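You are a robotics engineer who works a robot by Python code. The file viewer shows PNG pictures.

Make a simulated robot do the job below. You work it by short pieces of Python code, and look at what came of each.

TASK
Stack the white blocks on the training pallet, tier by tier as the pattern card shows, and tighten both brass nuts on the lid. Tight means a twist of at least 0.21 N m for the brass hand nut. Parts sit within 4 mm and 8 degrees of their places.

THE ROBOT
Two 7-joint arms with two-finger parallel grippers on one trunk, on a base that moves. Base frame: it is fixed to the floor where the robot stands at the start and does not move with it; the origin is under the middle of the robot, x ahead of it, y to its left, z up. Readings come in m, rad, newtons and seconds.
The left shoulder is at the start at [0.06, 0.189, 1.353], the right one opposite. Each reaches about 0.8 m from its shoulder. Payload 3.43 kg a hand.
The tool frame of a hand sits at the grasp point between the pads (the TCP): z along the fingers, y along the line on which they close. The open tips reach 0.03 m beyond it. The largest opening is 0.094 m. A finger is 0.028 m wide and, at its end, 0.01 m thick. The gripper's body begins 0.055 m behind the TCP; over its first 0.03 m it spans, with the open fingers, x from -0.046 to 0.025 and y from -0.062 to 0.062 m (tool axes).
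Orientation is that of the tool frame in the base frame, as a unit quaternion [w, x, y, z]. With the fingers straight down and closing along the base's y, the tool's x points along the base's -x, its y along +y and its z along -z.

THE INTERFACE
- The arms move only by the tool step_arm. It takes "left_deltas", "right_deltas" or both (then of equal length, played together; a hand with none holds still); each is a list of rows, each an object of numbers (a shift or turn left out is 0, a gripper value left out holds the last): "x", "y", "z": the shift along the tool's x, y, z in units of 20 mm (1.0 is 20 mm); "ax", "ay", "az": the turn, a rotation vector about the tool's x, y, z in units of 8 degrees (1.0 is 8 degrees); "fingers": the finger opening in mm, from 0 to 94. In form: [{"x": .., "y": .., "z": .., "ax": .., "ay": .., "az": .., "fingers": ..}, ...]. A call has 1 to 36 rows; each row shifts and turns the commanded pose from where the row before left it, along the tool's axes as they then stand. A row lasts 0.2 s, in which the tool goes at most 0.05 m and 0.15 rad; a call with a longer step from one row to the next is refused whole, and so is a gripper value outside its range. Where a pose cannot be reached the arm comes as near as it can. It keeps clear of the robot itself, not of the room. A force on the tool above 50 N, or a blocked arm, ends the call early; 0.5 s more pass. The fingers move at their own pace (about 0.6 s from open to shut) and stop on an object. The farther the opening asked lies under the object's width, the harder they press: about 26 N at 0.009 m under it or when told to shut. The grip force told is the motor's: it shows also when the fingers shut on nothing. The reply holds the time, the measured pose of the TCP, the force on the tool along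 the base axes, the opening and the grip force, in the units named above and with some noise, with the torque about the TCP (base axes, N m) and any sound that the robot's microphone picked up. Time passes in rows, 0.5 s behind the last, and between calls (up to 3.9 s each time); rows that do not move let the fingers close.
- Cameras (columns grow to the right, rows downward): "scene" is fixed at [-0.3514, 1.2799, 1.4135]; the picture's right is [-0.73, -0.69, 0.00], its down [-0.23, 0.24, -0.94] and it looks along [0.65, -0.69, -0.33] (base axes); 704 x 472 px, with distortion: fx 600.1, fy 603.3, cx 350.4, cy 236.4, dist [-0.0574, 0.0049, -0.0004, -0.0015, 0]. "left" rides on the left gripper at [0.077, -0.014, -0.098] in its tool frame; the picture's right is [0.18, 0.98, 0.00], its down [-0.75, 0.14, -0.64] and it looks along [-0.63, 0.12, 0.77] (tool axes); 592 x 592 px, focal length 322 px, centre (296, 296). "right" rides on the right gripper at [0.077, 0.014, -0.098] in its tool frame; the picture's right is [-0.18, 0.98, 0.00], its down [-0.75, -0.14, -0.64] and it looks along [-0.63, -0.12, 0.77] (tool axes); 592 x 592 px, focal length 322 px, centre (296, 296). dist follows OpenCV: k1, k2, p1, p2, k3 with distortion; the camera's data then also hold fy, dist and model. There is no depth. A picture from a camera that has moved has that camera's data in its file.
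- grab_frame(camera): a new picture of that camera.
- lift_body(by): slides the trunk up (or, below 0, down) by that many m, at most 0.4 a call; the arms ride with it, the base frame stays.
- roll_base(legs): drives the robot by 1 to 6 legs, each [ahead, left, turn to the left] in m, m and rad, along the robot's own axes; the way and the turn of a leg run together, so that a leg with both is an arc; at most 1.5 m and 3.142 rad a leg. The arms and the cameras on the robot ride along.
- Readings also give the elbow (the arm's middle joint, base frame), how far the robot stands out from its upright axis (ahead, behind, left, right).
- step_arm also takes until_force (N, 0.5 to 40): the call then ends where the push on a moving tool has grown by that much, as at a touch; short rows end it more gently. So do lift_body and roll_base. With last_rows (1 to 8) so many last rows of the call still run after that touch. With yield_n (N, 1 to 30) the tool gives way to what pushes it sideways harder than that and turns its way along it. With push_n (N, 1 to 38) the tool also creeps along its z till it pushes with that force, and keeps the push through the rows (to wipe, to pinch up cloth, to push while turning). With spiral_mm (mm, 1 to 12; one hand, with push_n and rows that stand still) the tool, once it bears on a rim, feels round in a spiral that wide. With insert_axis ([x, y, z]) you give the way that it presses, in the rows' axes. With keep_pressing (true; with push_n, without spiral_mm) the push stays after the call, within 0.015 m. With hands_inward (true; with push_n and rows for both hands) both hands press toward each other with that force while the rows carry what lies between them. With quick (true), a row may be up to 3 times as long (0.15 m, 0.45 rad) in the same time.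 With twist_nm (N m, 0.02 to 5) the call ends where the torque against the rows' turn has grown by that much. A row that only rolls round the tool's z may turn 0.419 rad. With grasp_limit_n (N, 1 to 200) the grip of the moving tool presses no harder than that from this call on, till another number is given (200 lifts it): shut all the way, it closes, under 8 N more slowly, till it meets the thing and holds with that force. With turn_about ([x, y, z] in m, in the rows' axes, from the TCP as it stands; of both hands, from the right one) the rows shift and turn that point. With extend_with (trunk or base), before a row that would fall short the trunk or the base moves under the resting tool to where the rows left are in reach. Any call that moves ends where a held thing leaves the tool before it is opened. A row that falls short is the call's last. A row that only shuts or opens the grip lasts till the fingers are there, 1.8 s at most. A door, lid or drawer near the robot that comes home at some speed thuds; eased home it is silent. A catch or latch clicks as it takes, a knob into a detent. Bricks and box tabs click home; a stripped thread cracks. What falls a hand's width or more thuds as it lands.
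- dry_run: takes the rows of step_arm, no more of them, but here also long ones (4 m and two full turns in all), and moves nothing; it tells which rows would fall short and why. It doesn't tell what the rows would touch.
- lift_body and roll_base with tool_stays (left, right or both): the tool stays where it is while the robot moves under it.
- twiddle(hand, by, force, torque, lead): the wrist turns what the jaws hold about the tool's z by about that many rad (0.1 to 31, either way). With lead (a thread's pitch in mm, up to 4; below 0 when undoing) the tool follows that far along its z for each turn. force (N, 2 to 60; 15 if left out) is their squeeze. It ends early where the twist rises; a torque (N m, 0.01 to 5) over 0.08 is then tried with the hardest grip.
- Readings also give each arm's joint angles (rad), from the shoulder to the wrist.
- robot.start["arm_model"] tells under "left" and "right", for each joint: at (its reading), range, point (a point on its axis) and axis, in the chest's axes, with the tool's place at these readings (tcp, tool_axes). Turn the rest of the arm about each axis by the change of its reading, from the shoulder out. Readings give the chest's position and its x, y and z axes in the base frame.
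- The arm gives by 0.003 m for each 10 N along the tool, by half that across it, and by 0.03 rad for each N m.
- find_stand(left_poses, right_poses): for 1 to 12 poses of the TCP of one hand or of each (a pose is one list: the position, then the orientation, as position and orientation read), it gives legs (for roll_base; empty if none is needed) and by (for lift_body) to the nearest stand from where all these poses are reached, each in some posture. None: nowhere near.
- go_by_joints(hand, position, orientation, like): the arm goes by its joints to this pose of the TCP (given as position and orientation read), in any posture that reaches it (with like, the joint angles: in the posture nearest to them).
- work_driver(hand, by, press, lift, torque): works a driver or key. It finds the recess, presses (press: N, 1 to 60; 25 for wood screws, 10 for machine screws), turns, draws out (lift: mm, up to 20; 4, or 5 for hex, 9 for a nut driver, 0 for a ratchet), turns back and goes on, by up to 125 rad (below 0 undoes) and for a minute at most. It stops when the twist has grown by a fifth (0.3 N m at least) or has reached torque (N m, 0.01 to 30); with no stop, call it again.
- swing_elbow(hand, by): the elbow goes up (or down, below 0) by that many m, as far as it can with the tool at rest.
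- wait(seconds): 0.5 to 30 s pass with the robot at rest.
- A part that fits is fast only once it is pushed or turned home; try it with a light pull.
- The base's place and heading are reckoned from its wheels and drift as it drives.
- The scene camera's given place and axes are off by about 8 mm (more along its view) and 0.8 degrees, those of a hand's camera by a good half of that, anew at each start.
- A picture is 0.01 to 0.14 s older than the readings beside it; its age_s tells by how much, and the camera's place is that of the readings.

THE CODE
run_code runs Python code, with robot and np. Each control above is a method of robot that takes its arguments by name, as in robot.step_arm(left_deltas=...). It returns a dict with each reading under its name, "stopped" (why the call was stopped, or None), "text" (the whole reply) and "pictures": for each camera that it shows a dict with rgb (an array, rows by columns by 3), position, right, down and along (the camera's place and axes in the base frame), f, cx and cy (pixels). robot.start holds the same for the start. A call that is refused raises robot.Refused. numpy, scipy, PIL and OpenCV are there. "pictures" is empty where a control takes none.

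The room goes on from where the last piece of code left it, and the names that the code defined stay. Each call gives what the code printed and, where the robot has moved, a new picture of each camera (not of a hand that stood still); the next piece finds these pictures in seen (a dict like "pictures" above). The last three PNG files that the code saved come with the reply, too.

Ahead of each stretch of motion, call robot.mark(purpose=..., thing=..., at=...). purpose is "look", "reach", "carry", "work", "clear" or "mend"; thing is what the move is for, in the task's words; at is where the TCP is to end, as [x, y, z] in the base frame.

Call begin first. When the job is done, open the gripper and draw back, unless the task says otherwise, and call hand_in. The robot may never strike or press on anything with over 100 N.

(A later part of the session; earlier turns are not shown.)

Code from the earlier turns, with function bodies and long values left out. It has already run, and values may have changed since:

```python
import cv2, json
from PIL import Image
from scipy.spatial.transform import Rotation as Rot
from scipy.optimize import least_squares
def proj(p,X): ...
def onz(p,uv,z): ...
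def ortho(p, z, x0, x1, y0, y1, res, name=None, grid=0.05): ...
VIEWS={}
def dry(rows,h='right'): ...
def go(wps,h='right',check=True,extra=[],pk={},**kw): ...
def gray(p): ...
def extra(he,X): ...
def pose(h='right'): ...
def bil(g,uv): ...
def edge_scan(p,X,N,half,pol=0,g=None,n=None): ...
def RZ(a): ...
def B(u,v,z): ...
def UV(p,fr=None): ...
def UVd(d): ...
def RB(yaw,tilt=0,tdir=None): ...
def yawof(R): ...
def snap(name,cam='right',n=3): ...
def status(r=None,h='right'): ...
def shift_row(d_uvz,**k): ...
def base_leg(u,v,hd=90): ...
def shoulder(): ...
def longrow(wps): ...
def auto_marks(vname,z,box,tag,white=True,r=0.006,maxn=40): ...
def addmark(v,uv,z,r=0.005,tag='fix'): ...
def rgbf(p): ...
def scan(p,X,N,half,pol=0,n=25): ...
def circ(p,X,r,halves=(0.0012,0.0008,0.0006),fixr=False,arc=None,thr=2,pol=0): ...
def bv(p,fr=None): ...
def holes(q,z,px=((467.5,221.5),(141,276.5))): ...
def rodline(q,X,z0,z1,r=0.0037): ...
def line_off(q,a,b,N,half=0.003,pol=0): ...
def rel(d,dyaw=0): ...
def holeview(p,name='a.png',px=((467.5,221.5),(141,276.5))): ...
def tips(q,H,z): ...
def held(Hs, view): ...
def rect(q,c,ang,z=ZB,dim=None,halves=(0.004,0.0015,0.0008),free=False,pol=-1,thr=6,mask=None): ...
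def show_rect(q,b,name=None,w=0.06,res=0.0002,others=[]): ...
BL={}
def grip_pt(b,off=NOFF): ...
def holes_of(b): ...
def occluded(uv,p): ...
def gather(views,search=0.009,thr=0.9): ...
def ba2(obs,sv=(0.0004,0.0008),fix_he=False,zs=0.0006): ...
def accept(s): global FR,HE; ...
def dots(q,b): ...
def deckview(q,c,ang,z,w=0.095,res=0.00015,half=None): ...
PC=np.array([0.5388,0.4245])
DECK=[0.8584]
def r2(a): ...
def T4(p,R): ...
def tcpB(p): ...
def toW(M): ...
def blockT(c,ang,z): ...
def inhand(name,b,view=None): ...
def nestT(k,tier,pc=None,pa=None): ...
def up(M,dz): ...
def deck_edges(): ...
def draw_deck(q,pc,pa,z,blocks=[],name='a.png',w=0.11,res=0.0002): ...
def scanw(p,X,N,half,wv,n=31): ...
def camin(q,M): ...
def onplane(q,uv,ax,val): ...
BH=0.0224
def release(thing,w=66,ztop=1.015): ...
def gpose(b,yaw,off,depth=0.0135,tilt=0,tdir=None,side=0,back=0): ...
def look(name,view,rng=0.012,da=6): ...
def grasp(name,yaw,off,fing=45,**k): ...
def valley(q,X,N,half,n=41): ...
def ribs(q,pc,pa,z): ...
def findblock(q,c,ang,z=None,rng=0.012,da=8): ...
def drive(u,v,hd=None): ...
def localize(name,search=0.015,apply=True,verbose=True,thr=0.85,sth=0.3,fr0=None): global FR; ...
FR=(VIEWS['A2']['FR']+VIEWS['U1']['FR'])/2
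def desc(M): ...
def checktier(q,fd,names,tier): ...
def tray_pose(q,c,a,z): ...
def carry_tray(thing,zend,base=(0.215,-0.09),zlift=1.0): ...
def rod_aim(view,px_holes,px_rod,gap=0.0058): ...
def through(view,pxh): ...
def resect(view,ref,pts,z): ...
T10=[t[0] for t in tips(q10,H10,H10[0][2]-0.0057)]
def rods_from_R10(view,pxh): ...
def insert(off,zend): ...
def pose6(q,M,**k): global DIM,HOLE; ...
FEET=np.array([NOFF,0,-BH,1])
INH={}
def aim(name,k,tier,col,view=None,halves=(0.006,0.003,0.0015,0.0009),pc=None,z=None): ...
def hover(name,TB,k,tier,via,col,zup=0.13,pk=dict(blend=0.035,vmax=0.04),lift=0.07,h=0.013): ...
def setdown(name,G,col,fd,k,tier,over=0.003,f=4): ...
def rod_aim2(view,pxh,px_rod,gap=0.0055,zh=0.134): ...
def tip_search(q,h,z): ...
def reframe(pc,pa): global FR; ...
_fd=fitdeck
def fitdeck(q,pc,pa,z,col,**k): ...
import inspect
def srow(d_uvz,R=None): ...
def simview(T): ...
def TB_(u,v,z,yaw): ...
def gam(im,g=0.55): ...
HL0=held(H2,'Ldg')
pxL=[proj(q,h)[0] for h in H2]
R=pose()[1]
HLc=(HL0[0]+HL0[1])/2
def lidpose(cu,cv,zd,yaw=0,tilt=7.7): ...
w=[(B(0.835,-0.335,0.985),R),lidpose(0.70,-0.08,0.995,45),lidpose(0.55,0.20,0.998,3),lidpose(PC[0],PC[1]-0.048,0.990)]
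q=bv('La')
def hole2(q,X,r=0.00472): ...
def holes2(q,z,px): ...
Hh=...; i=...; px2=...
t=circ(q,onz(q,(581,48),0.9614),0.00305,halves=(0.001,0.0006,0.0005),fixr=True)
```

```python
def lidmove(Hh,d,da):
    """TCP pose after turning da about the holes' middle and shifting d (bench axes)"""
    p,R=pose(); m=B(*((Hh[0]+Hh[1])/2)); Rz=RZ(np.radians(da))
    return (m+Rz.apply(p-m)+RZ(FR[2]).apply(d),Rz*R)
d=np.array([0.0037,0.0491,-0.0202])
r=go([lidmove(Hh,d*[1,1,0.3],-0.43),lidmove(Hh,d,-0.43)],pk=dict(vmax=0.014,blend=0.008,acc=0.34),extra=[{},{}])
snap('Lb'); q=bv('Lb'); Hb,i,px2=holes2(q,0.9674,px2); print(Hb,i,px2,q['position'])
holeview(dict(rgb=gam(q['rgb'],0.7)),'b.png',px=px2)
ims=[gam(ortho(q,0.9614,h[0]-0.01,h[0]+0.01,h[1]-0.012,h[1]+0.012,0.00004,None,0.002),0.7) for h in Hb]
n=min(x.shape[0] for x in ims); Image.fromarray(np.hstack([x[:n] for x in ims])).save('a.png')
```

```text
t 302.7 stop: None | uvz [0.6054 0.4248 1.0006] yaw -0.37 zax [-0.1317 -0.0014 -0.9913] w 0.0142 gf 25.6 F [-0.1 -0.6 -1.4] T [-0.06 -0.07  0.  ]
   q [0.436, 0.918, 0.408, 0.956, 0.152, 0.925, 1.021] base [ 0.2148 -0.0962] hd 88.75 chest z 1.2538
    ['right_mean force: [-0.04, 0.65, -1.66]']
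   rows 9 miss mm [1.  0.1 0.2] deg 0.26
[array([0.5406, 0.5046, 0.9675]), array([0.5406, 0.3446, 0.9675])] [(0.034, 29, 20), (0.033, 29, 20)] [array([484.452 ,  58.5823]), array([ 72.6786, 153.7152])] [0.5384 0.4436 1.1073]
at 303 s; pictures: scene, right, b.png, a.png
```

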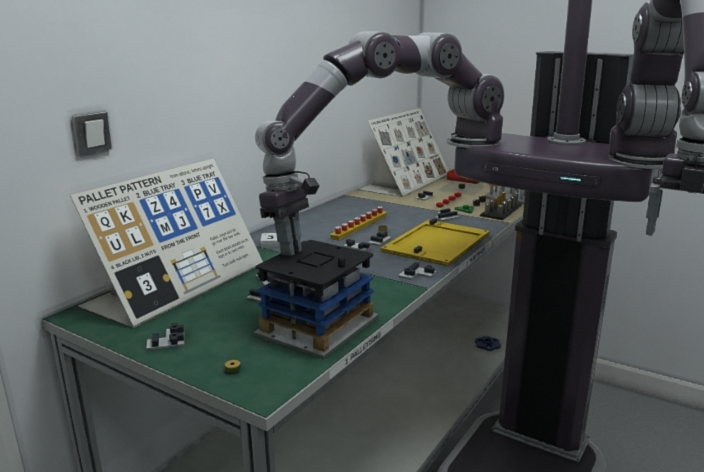

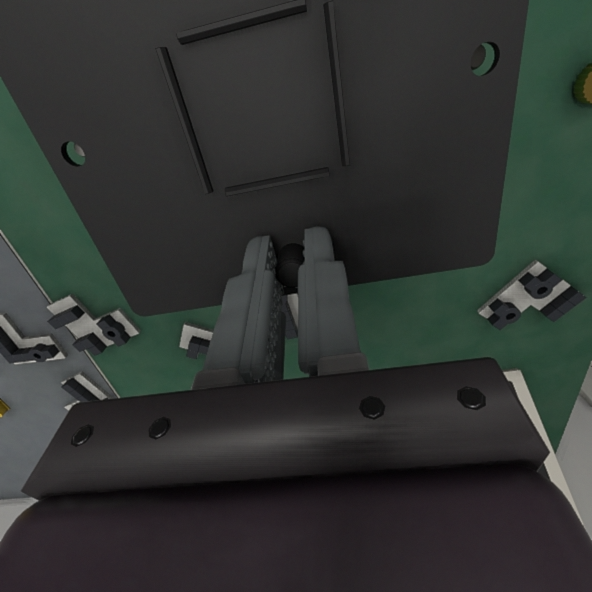

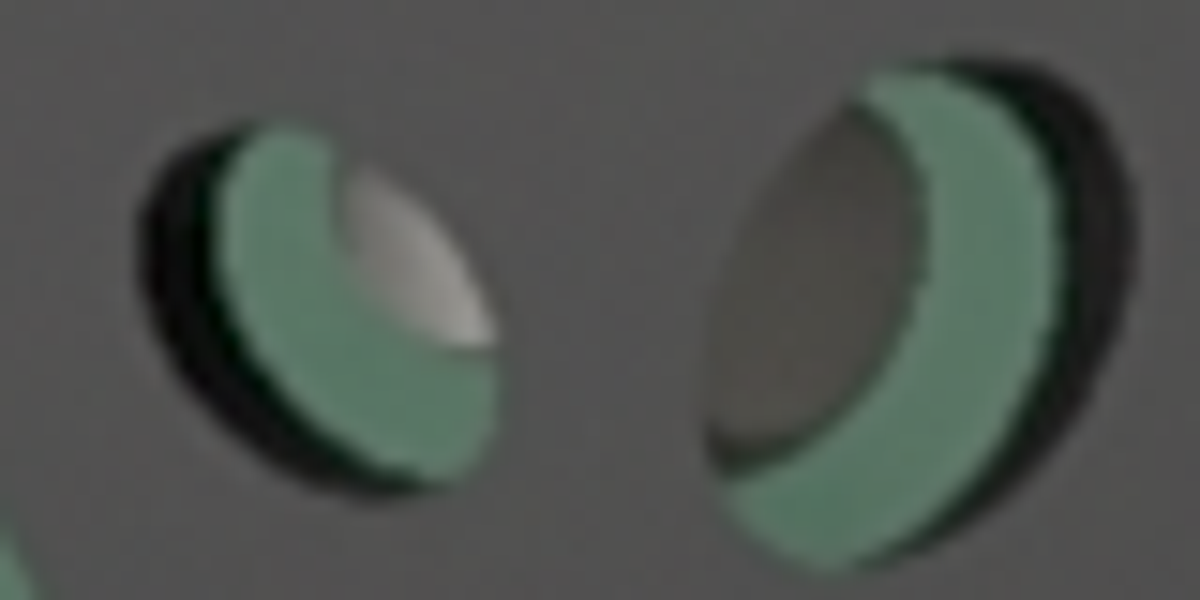

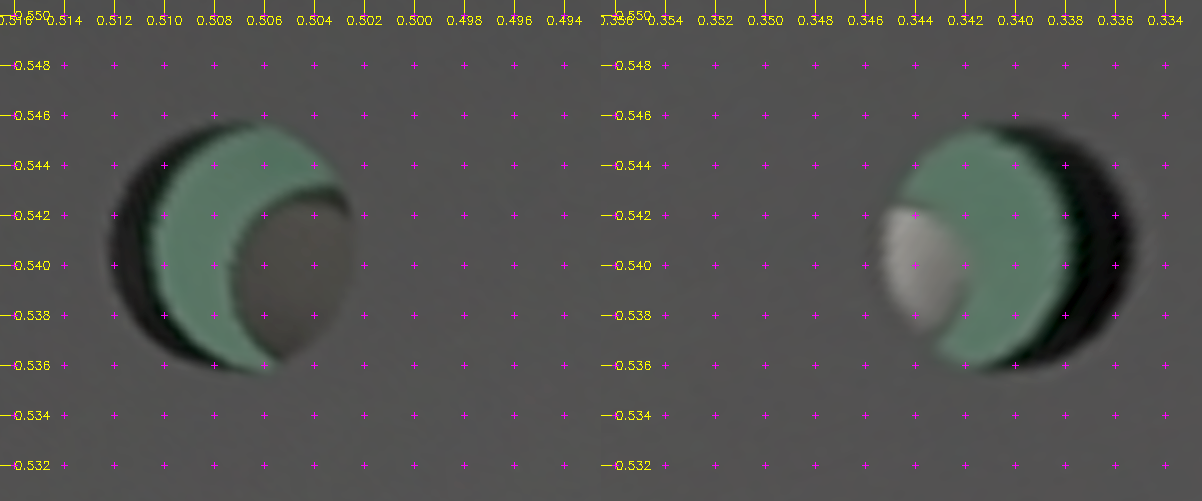

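```python
off=[]
for h,g,arc in zip(Hb,[(0.5393,0.5044),(0.5393,0.3446)],[(35,135),(-140,-45)]):
    t=circ(q,[g[0],g[1],0.9614],0.00305,halves=(0.0008,0.0005,0.0004),fixr=True,arc=arc); print(t); off.append((t[0]-h)*1000)
print(off)
m=(off[0]+off[1])[:2]/2000; da=-np.degrees((off[0][0]-off[1][0])/160)*0.7; print(m,da)
assert abs(m[0]+0.0013)<0.0006 and abs(m[1])<0.0006 and abs(da)<0.2
r=go([lidmove(Hb,[m[0],m[1],0],da),lidmove(Hb,[m[0],m[1],-0.0015],da),lidmove(Hb,[m[0],m[1],0.9465-0.9675-0.003],da)],pk=dict(vmax=0.004,wmax=0.004,acc=0.34,blend=0.001),until_force=7,extra=[{}])
snap('Lc'); q=bv('Lc'); Hc,i,px3=holes2(q,0.947,px2); print(Hc,i,px3,q['position'])
holeview(dict(rgb=gam(q['rgb'],0.7)),'b.png',px=px2)
```

```text
(array([0.5395, 0.5045, 0.9614]), 0.00305, 0.060880574026751316, 40)
(array([0.5393, 0.3449, 0.9614]), 0.00305, 0.044190276108915655, 35)
[array([-1.1483, -0.109 , -6.1474]), array([-1.3105,  0.3769, -6.1474])]
[-0.0012  0.0001] -0.04065232376939592
t 304.9 stop: None | uvz [0.6041 0.4259 0.9791] yaw -0.36 zax [-0.1354  0.0005 -0.9908] w 0.0142 gf 26.3 F [-1.   1.2  4.1] T [-0.05  0.    0.03]
   q [0.436, 0.965, 0.412, 0.934, 0.159, 0.895, 1.014] base [ 0.2148 -0.0962] hd 88.75 chest z 1.2539
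   rows 10 miss mm [-0.1  0.9  2.4] deg 0.25
[array([0.5391, 0.506 , 0.9479]), array([0.5393, 0.346 , 0.9479])] [(0.044, 25, 3), (0.11, 25, 6)] [array([487.5401,  58.0103]), array([ 70.6652, 154.6314])] [0.5374 0.4444 1.086 ]
at 305 s; pictures: scene, right, b.png
```

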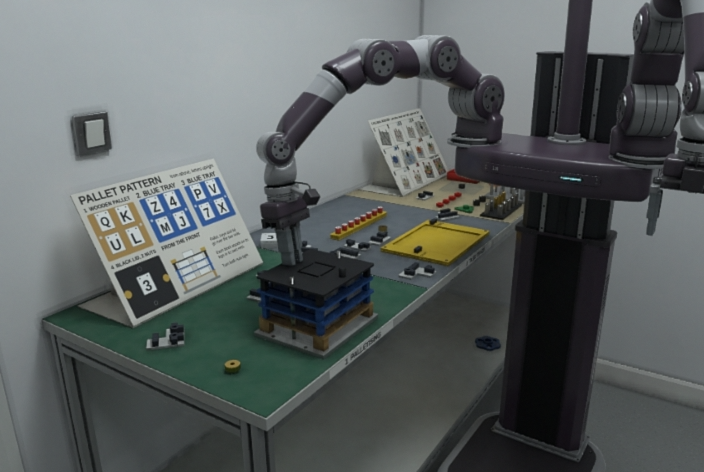

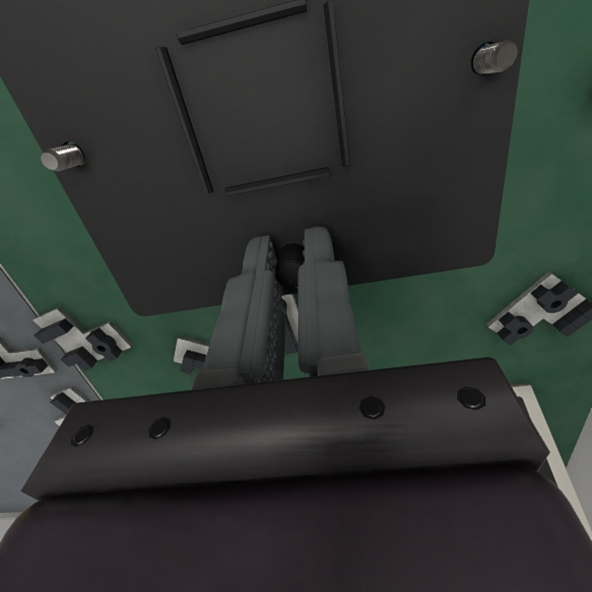

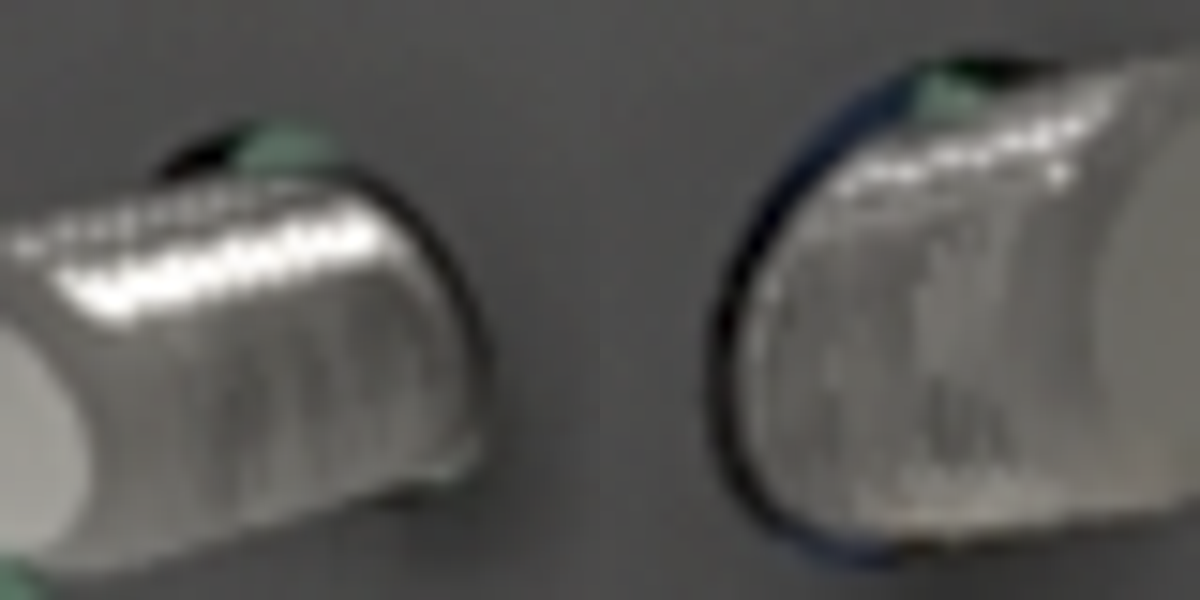

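```python
Hc=[onz(q,u,q['position'][2]-0.1398) for u in px2]; print('holes',Hc,np.linalg.norm(Hc[0]-Hc[1]))
z=0.961; pxs=[(508,56),(50,160)]
for it in range(3):
    T=[circ(q,onz(q,u,z),0.00305,halves=(0.0008,0.0005,0.0004),fixr=True) for u in pxs]; d=np.linalg.norm(T[0][0]-T[1][0]); z=q['position'][2]-(q['position'][2]-z)*0.16/d; pxs=[proj(q,t[0])[0] for t in T]
TL=[onz(q,u,z) for u in pxs]; print('tips',TL,[t[2:] for t in T],'stand out',z-Hc[0][2])
ortho(q,Hc[0][2],0.49,0.63,0.32,0.53,0.0002,'a.png',0.01)
b=BL['3']; print(gpose(b,b['ang'],0.004), UV(gpose(b,b['ang'],0.004)[0]))
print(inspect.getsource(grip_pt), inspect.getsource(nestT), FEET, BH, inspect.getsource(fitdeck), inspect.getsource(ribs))
```

```text
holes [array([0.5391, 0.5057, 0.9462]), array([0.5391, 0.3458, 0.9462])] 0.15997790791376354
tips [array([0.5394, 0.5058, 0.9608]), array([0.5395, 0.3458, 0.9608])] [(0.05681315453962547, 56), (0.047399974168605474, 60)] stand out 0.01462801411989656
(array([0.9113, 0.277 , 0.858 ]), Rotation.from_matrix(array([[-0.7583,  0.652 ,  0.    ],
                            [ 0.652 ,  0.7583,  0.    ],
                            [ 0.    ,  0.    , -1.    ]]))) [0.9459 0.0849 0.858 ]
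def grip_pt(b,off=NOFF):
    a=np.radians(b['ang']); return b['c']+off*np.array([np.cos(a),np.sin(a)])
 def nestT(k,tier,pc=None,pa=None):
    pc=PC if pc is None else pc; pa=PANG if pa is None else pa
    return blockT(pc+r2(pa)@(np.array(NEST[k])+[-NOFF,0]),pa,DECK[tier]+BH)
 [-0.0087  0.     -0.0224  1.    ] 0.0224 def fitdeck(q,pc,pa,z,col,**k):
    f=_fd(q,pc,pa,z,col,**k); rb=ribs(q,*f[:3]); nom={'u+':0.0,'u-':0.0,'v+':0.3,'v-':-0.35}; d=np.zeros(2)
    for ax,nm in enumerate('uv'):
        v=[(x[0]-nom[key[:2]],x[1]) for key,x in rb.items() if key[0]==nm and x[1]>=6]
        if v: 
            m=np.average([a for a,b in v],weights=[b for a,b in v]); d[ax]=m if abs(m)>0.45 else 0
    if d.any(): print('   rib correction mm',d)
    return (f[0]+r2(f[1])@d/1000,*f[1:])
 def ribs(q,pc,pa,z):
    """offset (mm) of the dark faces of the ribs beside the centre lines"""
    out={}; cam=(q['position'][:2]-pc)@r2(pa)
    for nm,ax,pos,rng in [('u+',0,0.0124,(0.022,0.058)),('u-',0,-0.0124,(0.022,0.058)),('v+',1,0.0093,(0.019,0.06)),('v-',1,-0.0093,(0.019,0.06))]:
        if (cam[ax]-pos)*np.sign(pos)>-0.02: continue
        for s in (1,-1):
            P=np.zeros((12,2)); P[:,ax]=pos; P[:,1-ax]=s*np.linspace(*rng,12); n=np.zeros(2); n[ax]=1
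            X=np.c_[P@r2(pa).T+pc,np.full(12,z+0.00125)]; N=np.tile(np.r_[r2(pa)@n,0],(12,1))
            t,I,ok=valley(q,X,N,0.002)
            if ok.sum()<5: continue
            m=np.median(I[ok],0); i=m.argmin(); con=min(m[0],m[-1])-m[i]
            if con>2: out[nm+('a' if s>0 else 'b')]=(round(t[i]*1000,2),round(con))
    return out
at 305 s; pictures: a.png
```

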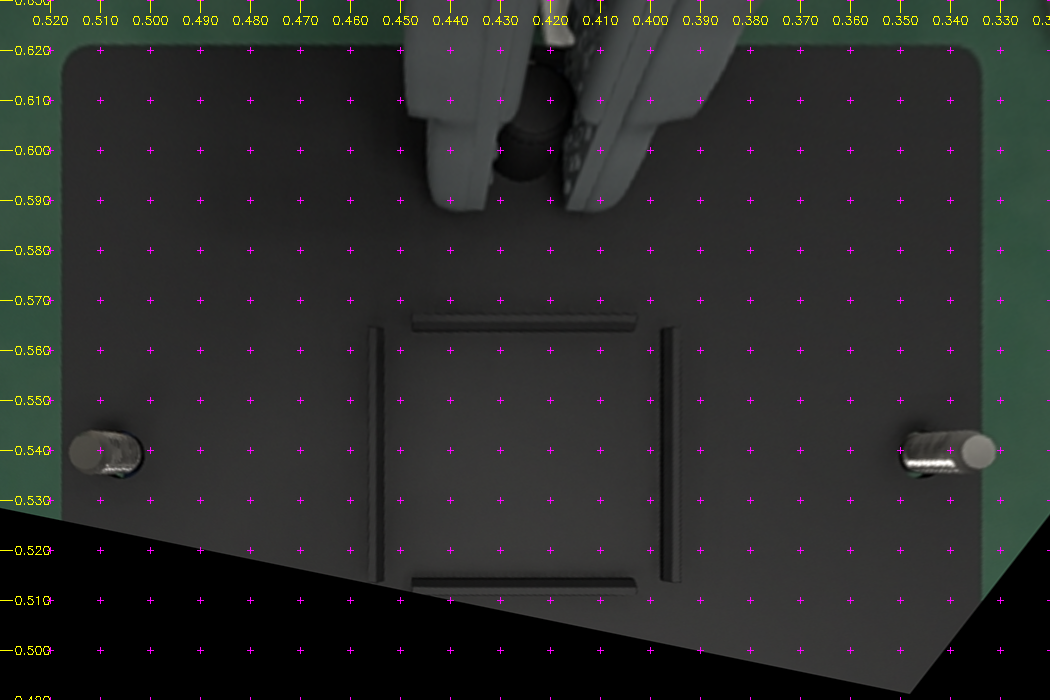

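```python
DECK.append(0.9463) if len(DECK)==3 else None
c=release('black lid',w=34); R=pose()[1]
b=BL['3']; P,Rg=gpose(b,b['ang'],0.004,tilt=3,back=0.065)
robot.mark(purpose='reach',thing='white block 3',at=list(gpose(b,b['ang'],0.004,tilt=3)[0]))
r=go([(B(c[0]+0.002,c[1],c[2]+0.04),R),(B(0.74,0.25,1.01),RB(-25),66),(P,Rg,66)],pk=dict(vmax=0.045,blend=0.04))
b=look('3','31')
```

```text
t 309.2 stop: None | uvz [0.9421 0.0877 0.9232] yaw -52.22 zax [ 0.0287 -0.043  -0.9987] w 0.0662 gf 0.0 F [-0.   0.3  0.5] T [-0.01  0.01 -0.02]
   q [1.297, 1.3, 0.258, 0.66, -0.061, 0.904, 1.199] base [ 0.2148 -0.0962] hd 88.75 chest z 1.2542
   rows 14 miss mm [-1.  -0.6  0.3] deg 0.26
3 moved mm [2.9 1.9] {'c': array([0.9463, 0.09  ]), 'ang': np.float64(-52.474409596008734), 'dim': array([0.0636, 0.0527]), 'n': array([22, 22, 22, 22]), 'err': 0.22324977533967405, 'z': 0.8423, 'score': 88, 'dots': 2}
at 309 s; pictures: scene, right, a.png
```

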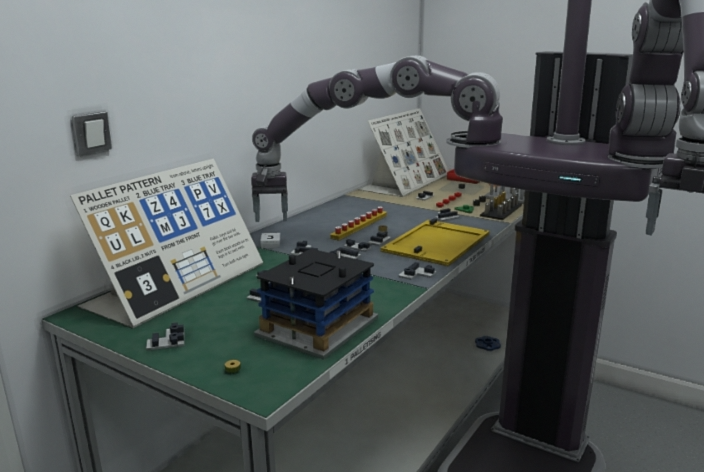

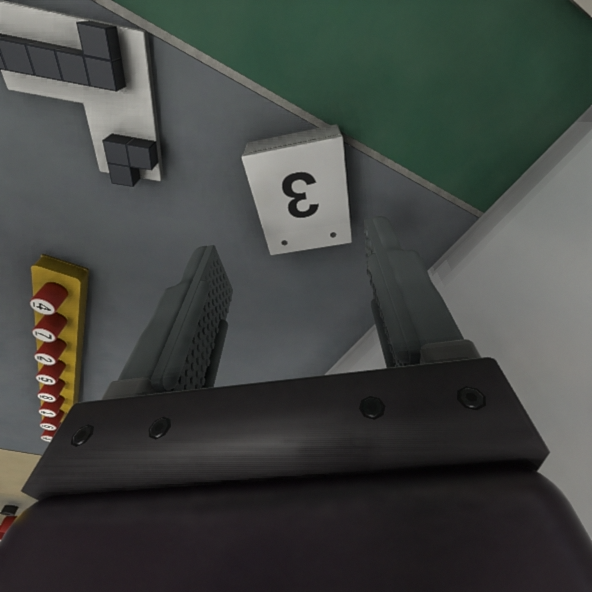

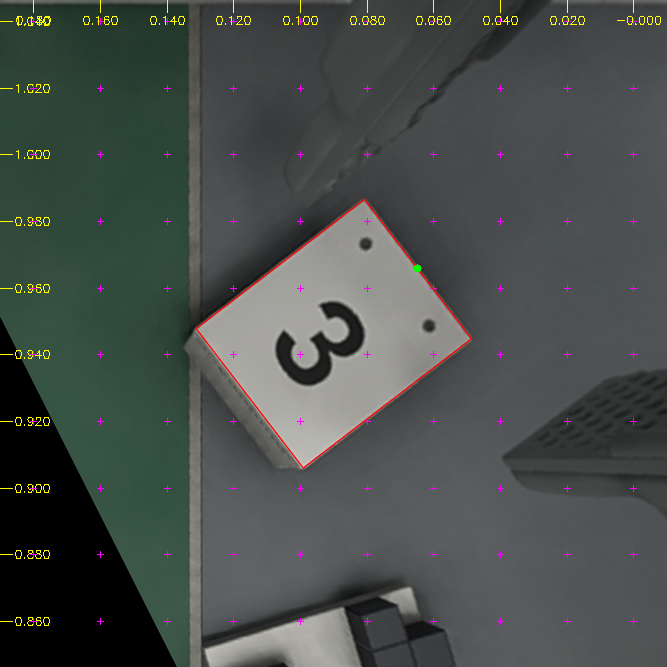

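```python
TB=grasp('3',b['ang'],0.004,tilt=3); print(TB is not None)
```

```text
t 312.9 stop: None | uvz [0.9494 0.0865 0.8573] yaw -52.76 zax [ 0.033  -0.0427 -0.9985] w 0.0523 gf 7.8 F [0.  0.1 1.1] T [0.   0.01 0.  ]
   q [1.302, 1.667, 0.016, 0.485, -0.059, 0.951, 1.199] base [ 0.2148 -0.0962] hd 88.75 chest z 1.2542
    ['right_mean force: [0.18, 0.03, 0.28]']
   rows 8 miss mm [ 1.2 -1.1 -1.4] deg 0.30
in hand [ 0.006  -0.0002  0.0147] [22 12 22 15] 79 turned -0.5
True
at 313 s; pictures: scene, right
```

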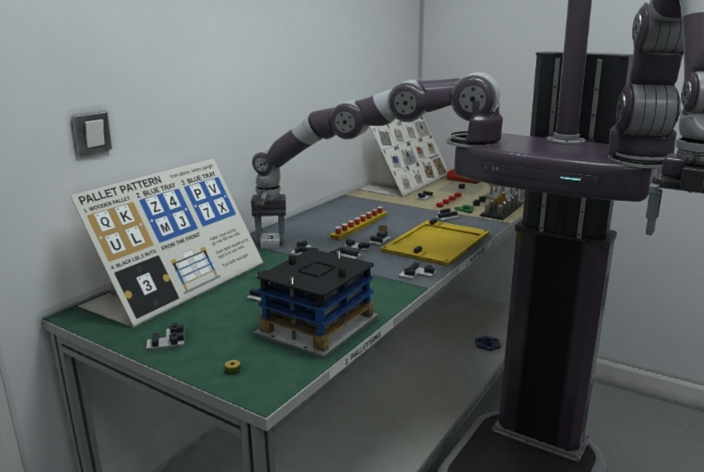

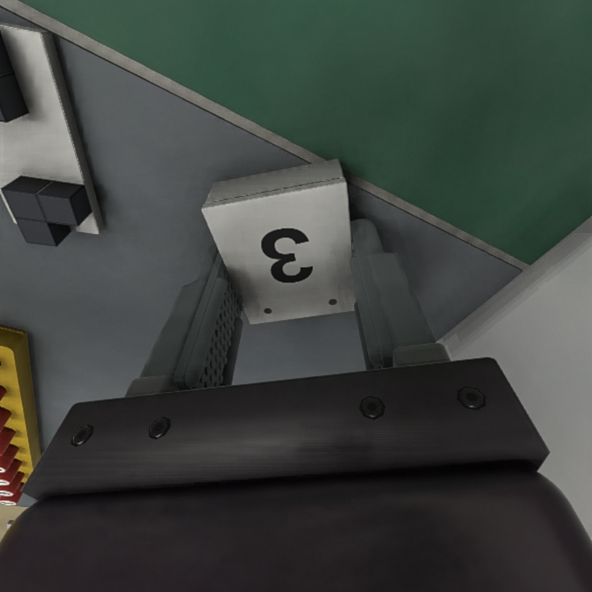

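```python
INH['3']=TB; G=nestT('C',3,np.array([0.5392,0.4255]),0.0)@np.linalg.inv(TB); p,R=pose(); c=UV(p)
robot.mark(purpose='carry',thing='white block 3',at=list(toW(G)[0]))
r=go([(B(c[0]-0.012,c[1],c[2]+0.06),R),(B(0.76,0.25,1.03),RB(-25,3)),toW(up(G,0.05)),toW(up(G,0.018))],pk=dict(blend=0.04,vmax=0.04),extra=[{}])
def rodtips(q,z=0.961,g=((0.5392,0.5052),(0.5392,0.3452)),rng=4):
    out=[]
    for gg in g:
        best=None
        for du in np.arange(-rng,rng+.1,1):
            for dv in np.arange(-rng,rng+.1,1):
                t=circ(q,[gg[0]+du/1000,gg[1]+dv/1000,z],0.00305,halves=(0.0007,0.0005),fixr=True,thr=2)
                sc=t[3]/(0.05+t[2])
                if best is None or sc>best[0]: best=(sc,t)
        out.append(best[1])
    pxs=[proj(q,t[0])[0] for t in out]; d=np.linalg.norm(out[0][0]-out[1][0]); z2=q['position'][2]-(q['position'][2]-z)*0.16/d
    return [onz(q,u,z2) for u in pxs],[t[2:] for t in out]
snap('3h'); q=bv('3h'); Tt=tcpB(VIEWS['3h'])
M,nd,n=pose6(q,Tt@INH['3'],halves=(0.0025,0.0012,0.0007)); INH['3']=np.linalg.inv(Tt)@M; print(desc(INH['3']),nd,n,Rot.from_matrix(M[:3,:3]).as_euler('xyz',degrees=True),(M@FEET)[:3])
print(rodtips(q)); print(_fd(q,np.array([0.5392,0.4255]),0.0,DECK[3],'black'))
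Image.fromarray(gam(ortho(q,DECK[3],0.445,0.63,0.32,0.53,0.0002,None,0.01),0.7)).save('a.png')
```

```text
t 317.6 stop: None | uvz [0.5512 0.4262 1.0009] yaw 0.12 zax [ 0.0596 -0.0024 -0.9982] w 0.0523 gf 7.4 F [-0.  -0.2  0. ] T [-0.02  0.01  0.03]
   q [0.262, 0.857, 0.318, 1.251, -0.089, 0.7, 1.351] base [ 0.2148 -0.0962] hd 88.75 chest z 1.2545
   rows 19 miss mm [-2.   0.6 -0.9] deg 0.37
(array([ 5.3, -0.3, 15.7]), array([ 179.87,   -3.23, -179.76])) 2 102 [-0.2583 -0.1859 -0.1175] [0.5381 0.4258 0.9624]
([array([0.5394, 0.5048, 0.9617]), array([0.5395, 0.3448, 0.9617])], [(0.036800734152198054, 58), (0.04527198429263834, 60)])
(array([0.5393, 0.4244]), np.float64(-0.06160227443495604), np.float64(0.9471931833507604), {'back': 21, 'front': 12, 'left': 34, 'right': 33})
at 318 s; pictures: scene, right, a.png
```

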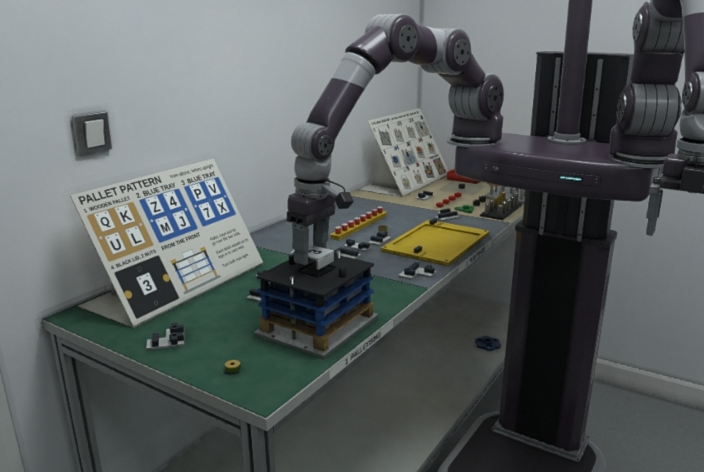

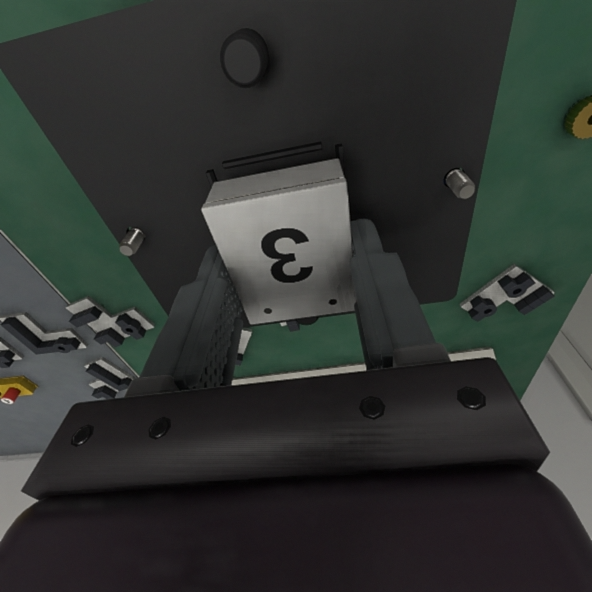

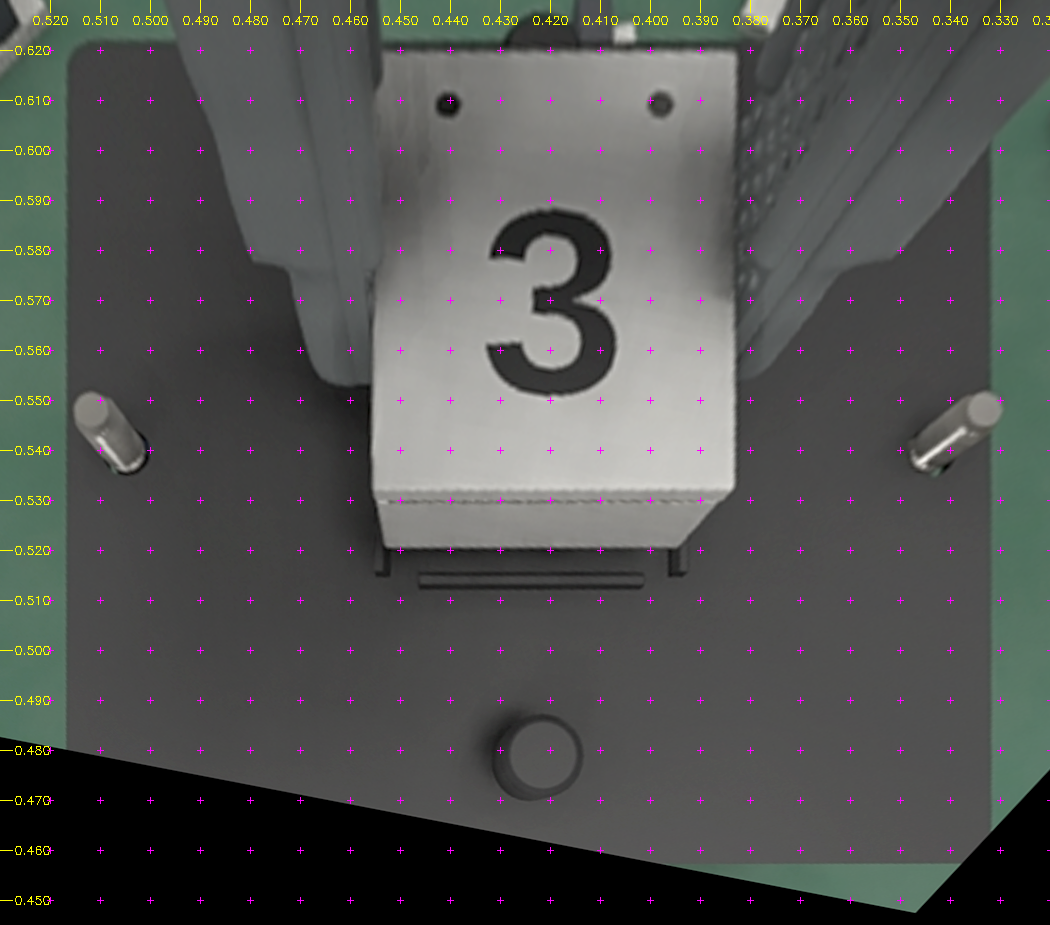

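```python
fl=_fd(q,np.array([0.5392,0.4255]),0.0,DECK[3],'black'); nest=np.r_[fl[0]+[0.0004,0.0001],fl[2]]; feet=(M@FEET)[:3]
G=T4(nest-feet,RZ(0))@Tt
r=go([toW(up(G,0.006)),toW(up(G,-0.003))],pk=dict(vmax=0.004,acc=0.5,blend=0.002),until_force=4,extra=[{}])
def chk3(view):
    snap(view); q=bv(view); Tt=tcpB(VIEWS[view])
    M,nd,n=pose6(q,Tt@INH['3'],halves=(0.0025,0.0012,0.0007)); ft=(M@FEET)[:3]
    fl=_fd(q,ft[:2],0.0,ft[2],'black'); print(nd,n,'tilt/yaw',Rot.from_matrix(M[:3,:3]).as_euler('xyz',degrees=True).round(2),'feet-nest mm',((ft-np.r_[fl[0],fl[2]])*1000).round(1),fl)
    Image.fromarray(gam(ortho(q,fl[2],0.445,0.63,0.32,0.53,0.0002,None,0.01),0.7)).save('a.png'); return q,M,fl
q,M,fl=chk3('3d')
```

```text
t 319.4 stop: stopped in row 7 (right hand): the force on the tool changed by as much as was asked; the commanded pose now lies on the row's line, as far along as the tool got | uvz [0.5541 0.4244 0.9852] yaw 0.06 zax [ 0.0619 -0.0028 -0.9981] w 0.0523 gf 7.8 F [ 0.2 -0.5  0.5] T [-0.01  0.02 -0.01]
   q [0.267, 0.887, 0.328, 1.239, -0.093, 0.674, 1.349] base [ 0.2148 -0.0962] hd 88.75 chest z 1.2544
    ["stopped in row 7 (right hand): the force on the tool changed by as much as was asked; the commanded pose now lies on the row's line, as far along as the tool got"]
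   rows 7 miss mm [ 1.4 -0.5  2.6] deg 0.15
2 101 tilt/yaw [-0.03 -0.21 -0.09] feet-nest mm [ 0.8 -0.3  0.3] (array([0.5402, 0.4244]), np.float64(-0.17038008707419178), np.float64(0.9466062768577629), {'back': 20, 'front': 4, 'left': 33, 'right': 28})
at 319 s; pictures: scene, right, a.png
```

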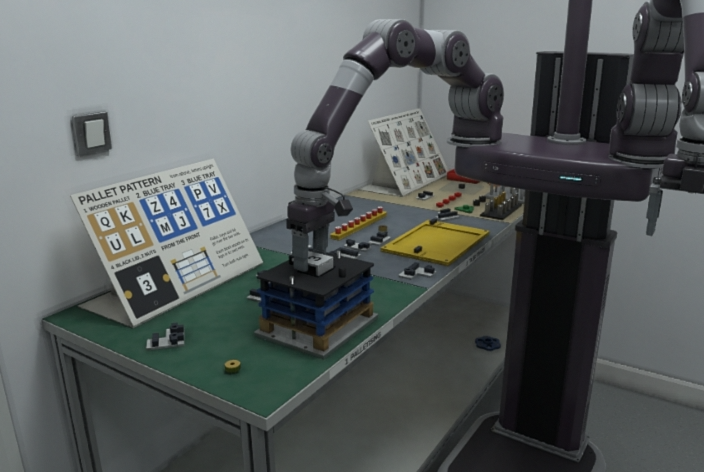

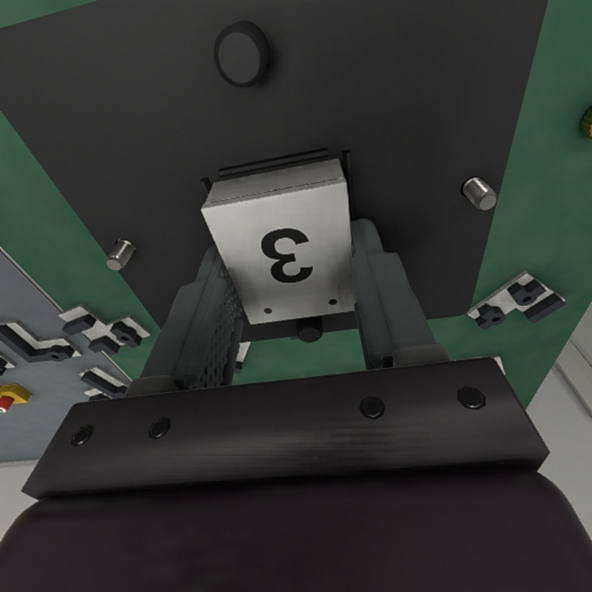

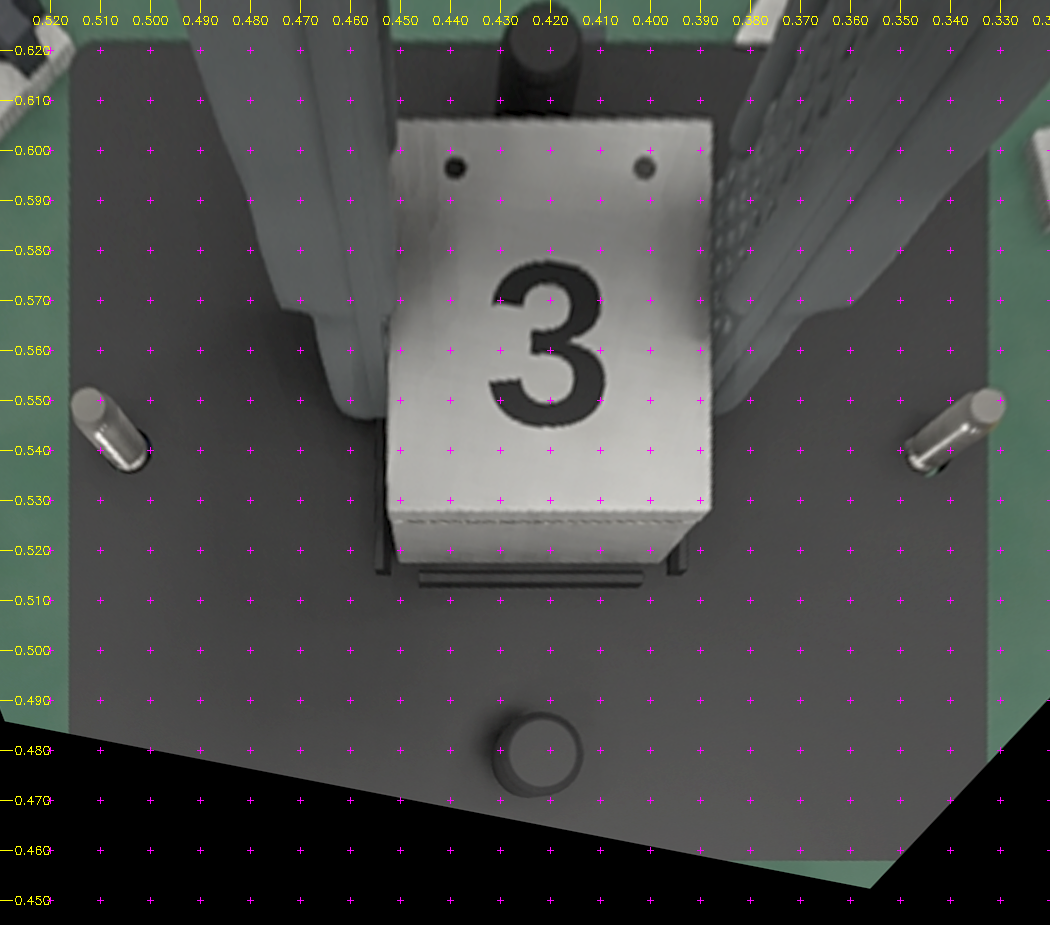

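```python
L=[]
for nm in VIEWS:
    if VIEWS[nm]['rgb'].shape[0]!=592: continue
    qq=bv(nm)
    for tag,X in (('n2',np.array([0.735,-0.184,0.826])),('n1',np.array([0.5705,0.646,0.826]))):
        uv=proj(qq,X)[0]; d=X-qq['position']
        if d@qq['along']>0.05 and uv.min()>25 and uv.max()<567 and not occluded(uv,qq): L.append((tag,nm,uv.round(0),round(np.linalg.norm(d),3),round(np.degrees(np.arcsin(-d[2]/np.linalg.norm(d))))))
for l in L: print(l)
tiles=[]
for tag,nm,uv,dist,el in sorted(L,key=lambda l:l[3])[:12]:
    h=int(0.03/dist*322*1.2); x,y=int(uv[0]),int(uv[1])
    im=np.array(Image.fromarray(VIEWS[nm]['rgb']).crop((x-h,y-h,x+h,y+h)).resize((280,280),Image.BICUBIC)); cv2.putText(im,tag+' '+nm,(4,14),0,0.5,(255,255,0),1); tiles.append(im)
while len(tiles)%4: tiles.append(np.zeros((280,280,3),np.uint8))
Image.fromarray(np.vstack([np.hstack(tiles[i:i+4]) for i in range(0,len(tiles),4)])).save('a.png')
ortho(bv('R3'),0.83,0.64,0.84,-0.29,-0.08,0.0003,'b.png',0.02);
```

```text
('n2', 'R0', array([487., 295.]), np.float64(0.702), 42)
('n2', 'L0', array([ 90., 307.]), np.float64(0.767), 39)
('n1', 'L0', array([549., 225.]), np.float64(0.677), 45)
('n2', 'R3', array([333., 145.]), np.float64(0.356), 74)
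('n2', 'R7', array([187., 346.]), np.float64(0.507), 38)
('n1', 'A2', array([408., 159.]), np.float64(0.315), 66)
('n1', 'T1', array([171., 316.]), np.float64(0.443), 42)
('n1', 'A4', array([359., 170.]), np.float64(0.317), 69)
('n1', 'M1', array([364., 298.]), np.float64(0.253), 49)
('n1', 'Mg', array([368., 356.]), np.float64(0.21), 38)
('n1', 'Mh', array([559., 223.]), np.float64(0.302), 44)
('n2', 'A5', array([259., 343.]), np.float64(0.46), 42)
('n1', 'Ph', array([332., 283.]), np.float64(0.363), 36)
('n1', 'Pd', array([338., 288.]), np.float64(0.351), 35)
('n1', 'A7', array([278., 277.]), np.float64(0.471), 35)
('n1', 'Xh', array([280., 311.]), np.float64(0.439), 29)
('n1', 'Xd', array([281., 320.]), np.float64(0.43), 27)
('n1', 'T3', array([ 71., 225.]), np.float64(0.419), 47)
at 319 s; pictures: a.png, b.png
```

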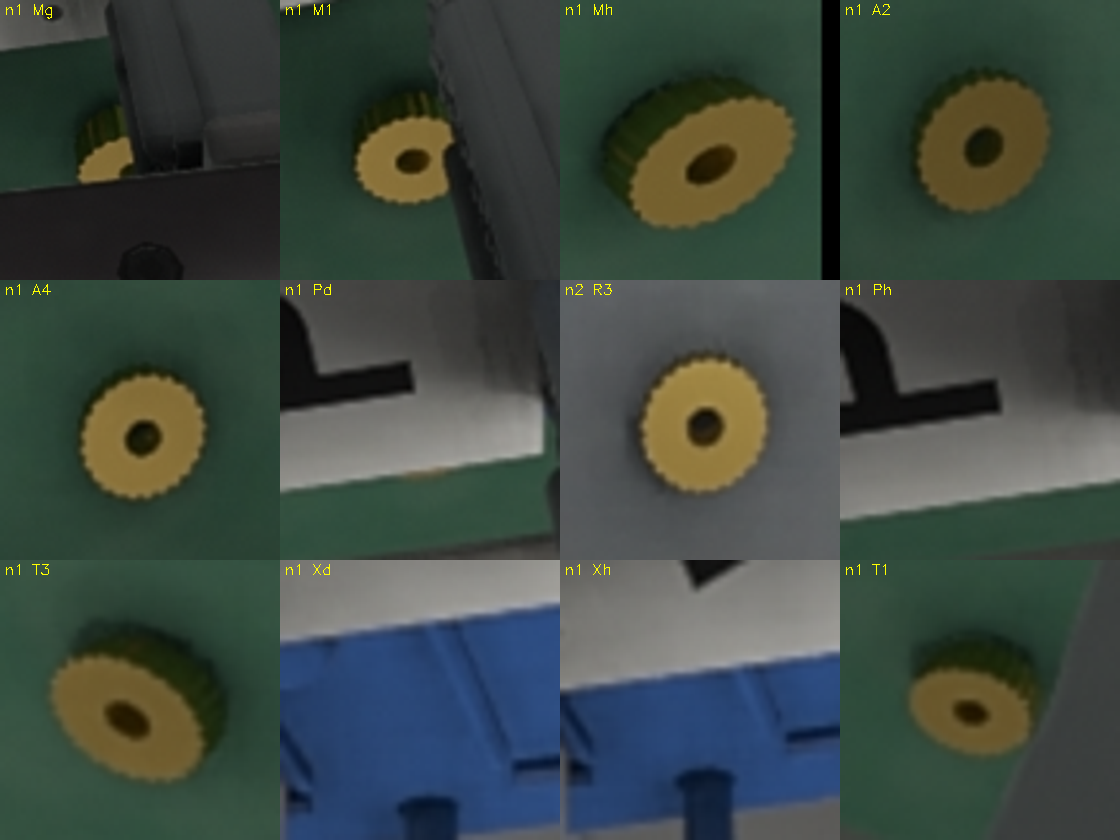

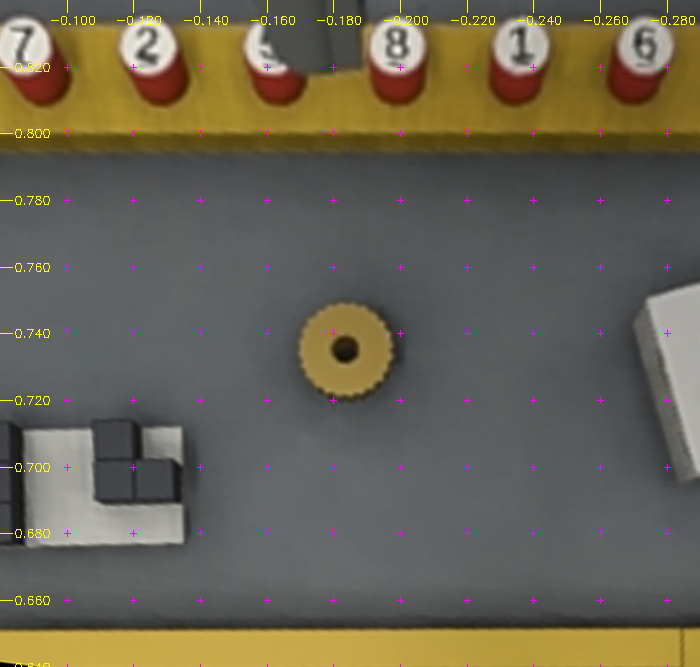

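```python
c=release('white block 3',w=64); R=pose()[1]
N2=np.array([0.7348,-0.1832,0.831])
robot.mark(purpose='reach',thing='brass nut',at=list(B(N2[0],N2[1],0.852)))
r=go([(B(c[0]-0.002,c[1],c[2]+0.042),R),(B(0.68,0.12,1.02),RB(42),46),(B(N2[0],N2[1]+0.01,0.94),RB(88),46),(B(N2[0],N2[1],0.885),RB(90),46)],pk=dict(vmax=0.045,blend=0.04),extra=[{}])
snap('N2a'); q=bv('N2a')
ortho(q,0.831,N2[0]-0.03,N2[0]+0.03,N2[1]-0.03,N2[1]+0.03,0.00008,'a.png',0.005);
```

```text
t 325.0 stop: None | uvz [ 0.7363 -0.182   0.8833] yaw 89.91 zax [-0.0006  0.0044 -1.    ] w 0.0456 gf 0.0 F [-0.   0.8 -0.5] T [-0.02  0.    0.01]
   q [1.955, 0.81, 0.639, 1.51, 0.016, 0.185, -1.995] base [ 0.2148 -0.0962] hd 88.75 chest z 1.2555
   rows 20 miss mm [ 1.5  1.2 -1.7] deg 0.27
at 325 s; pictures: scene, right, a.png
```

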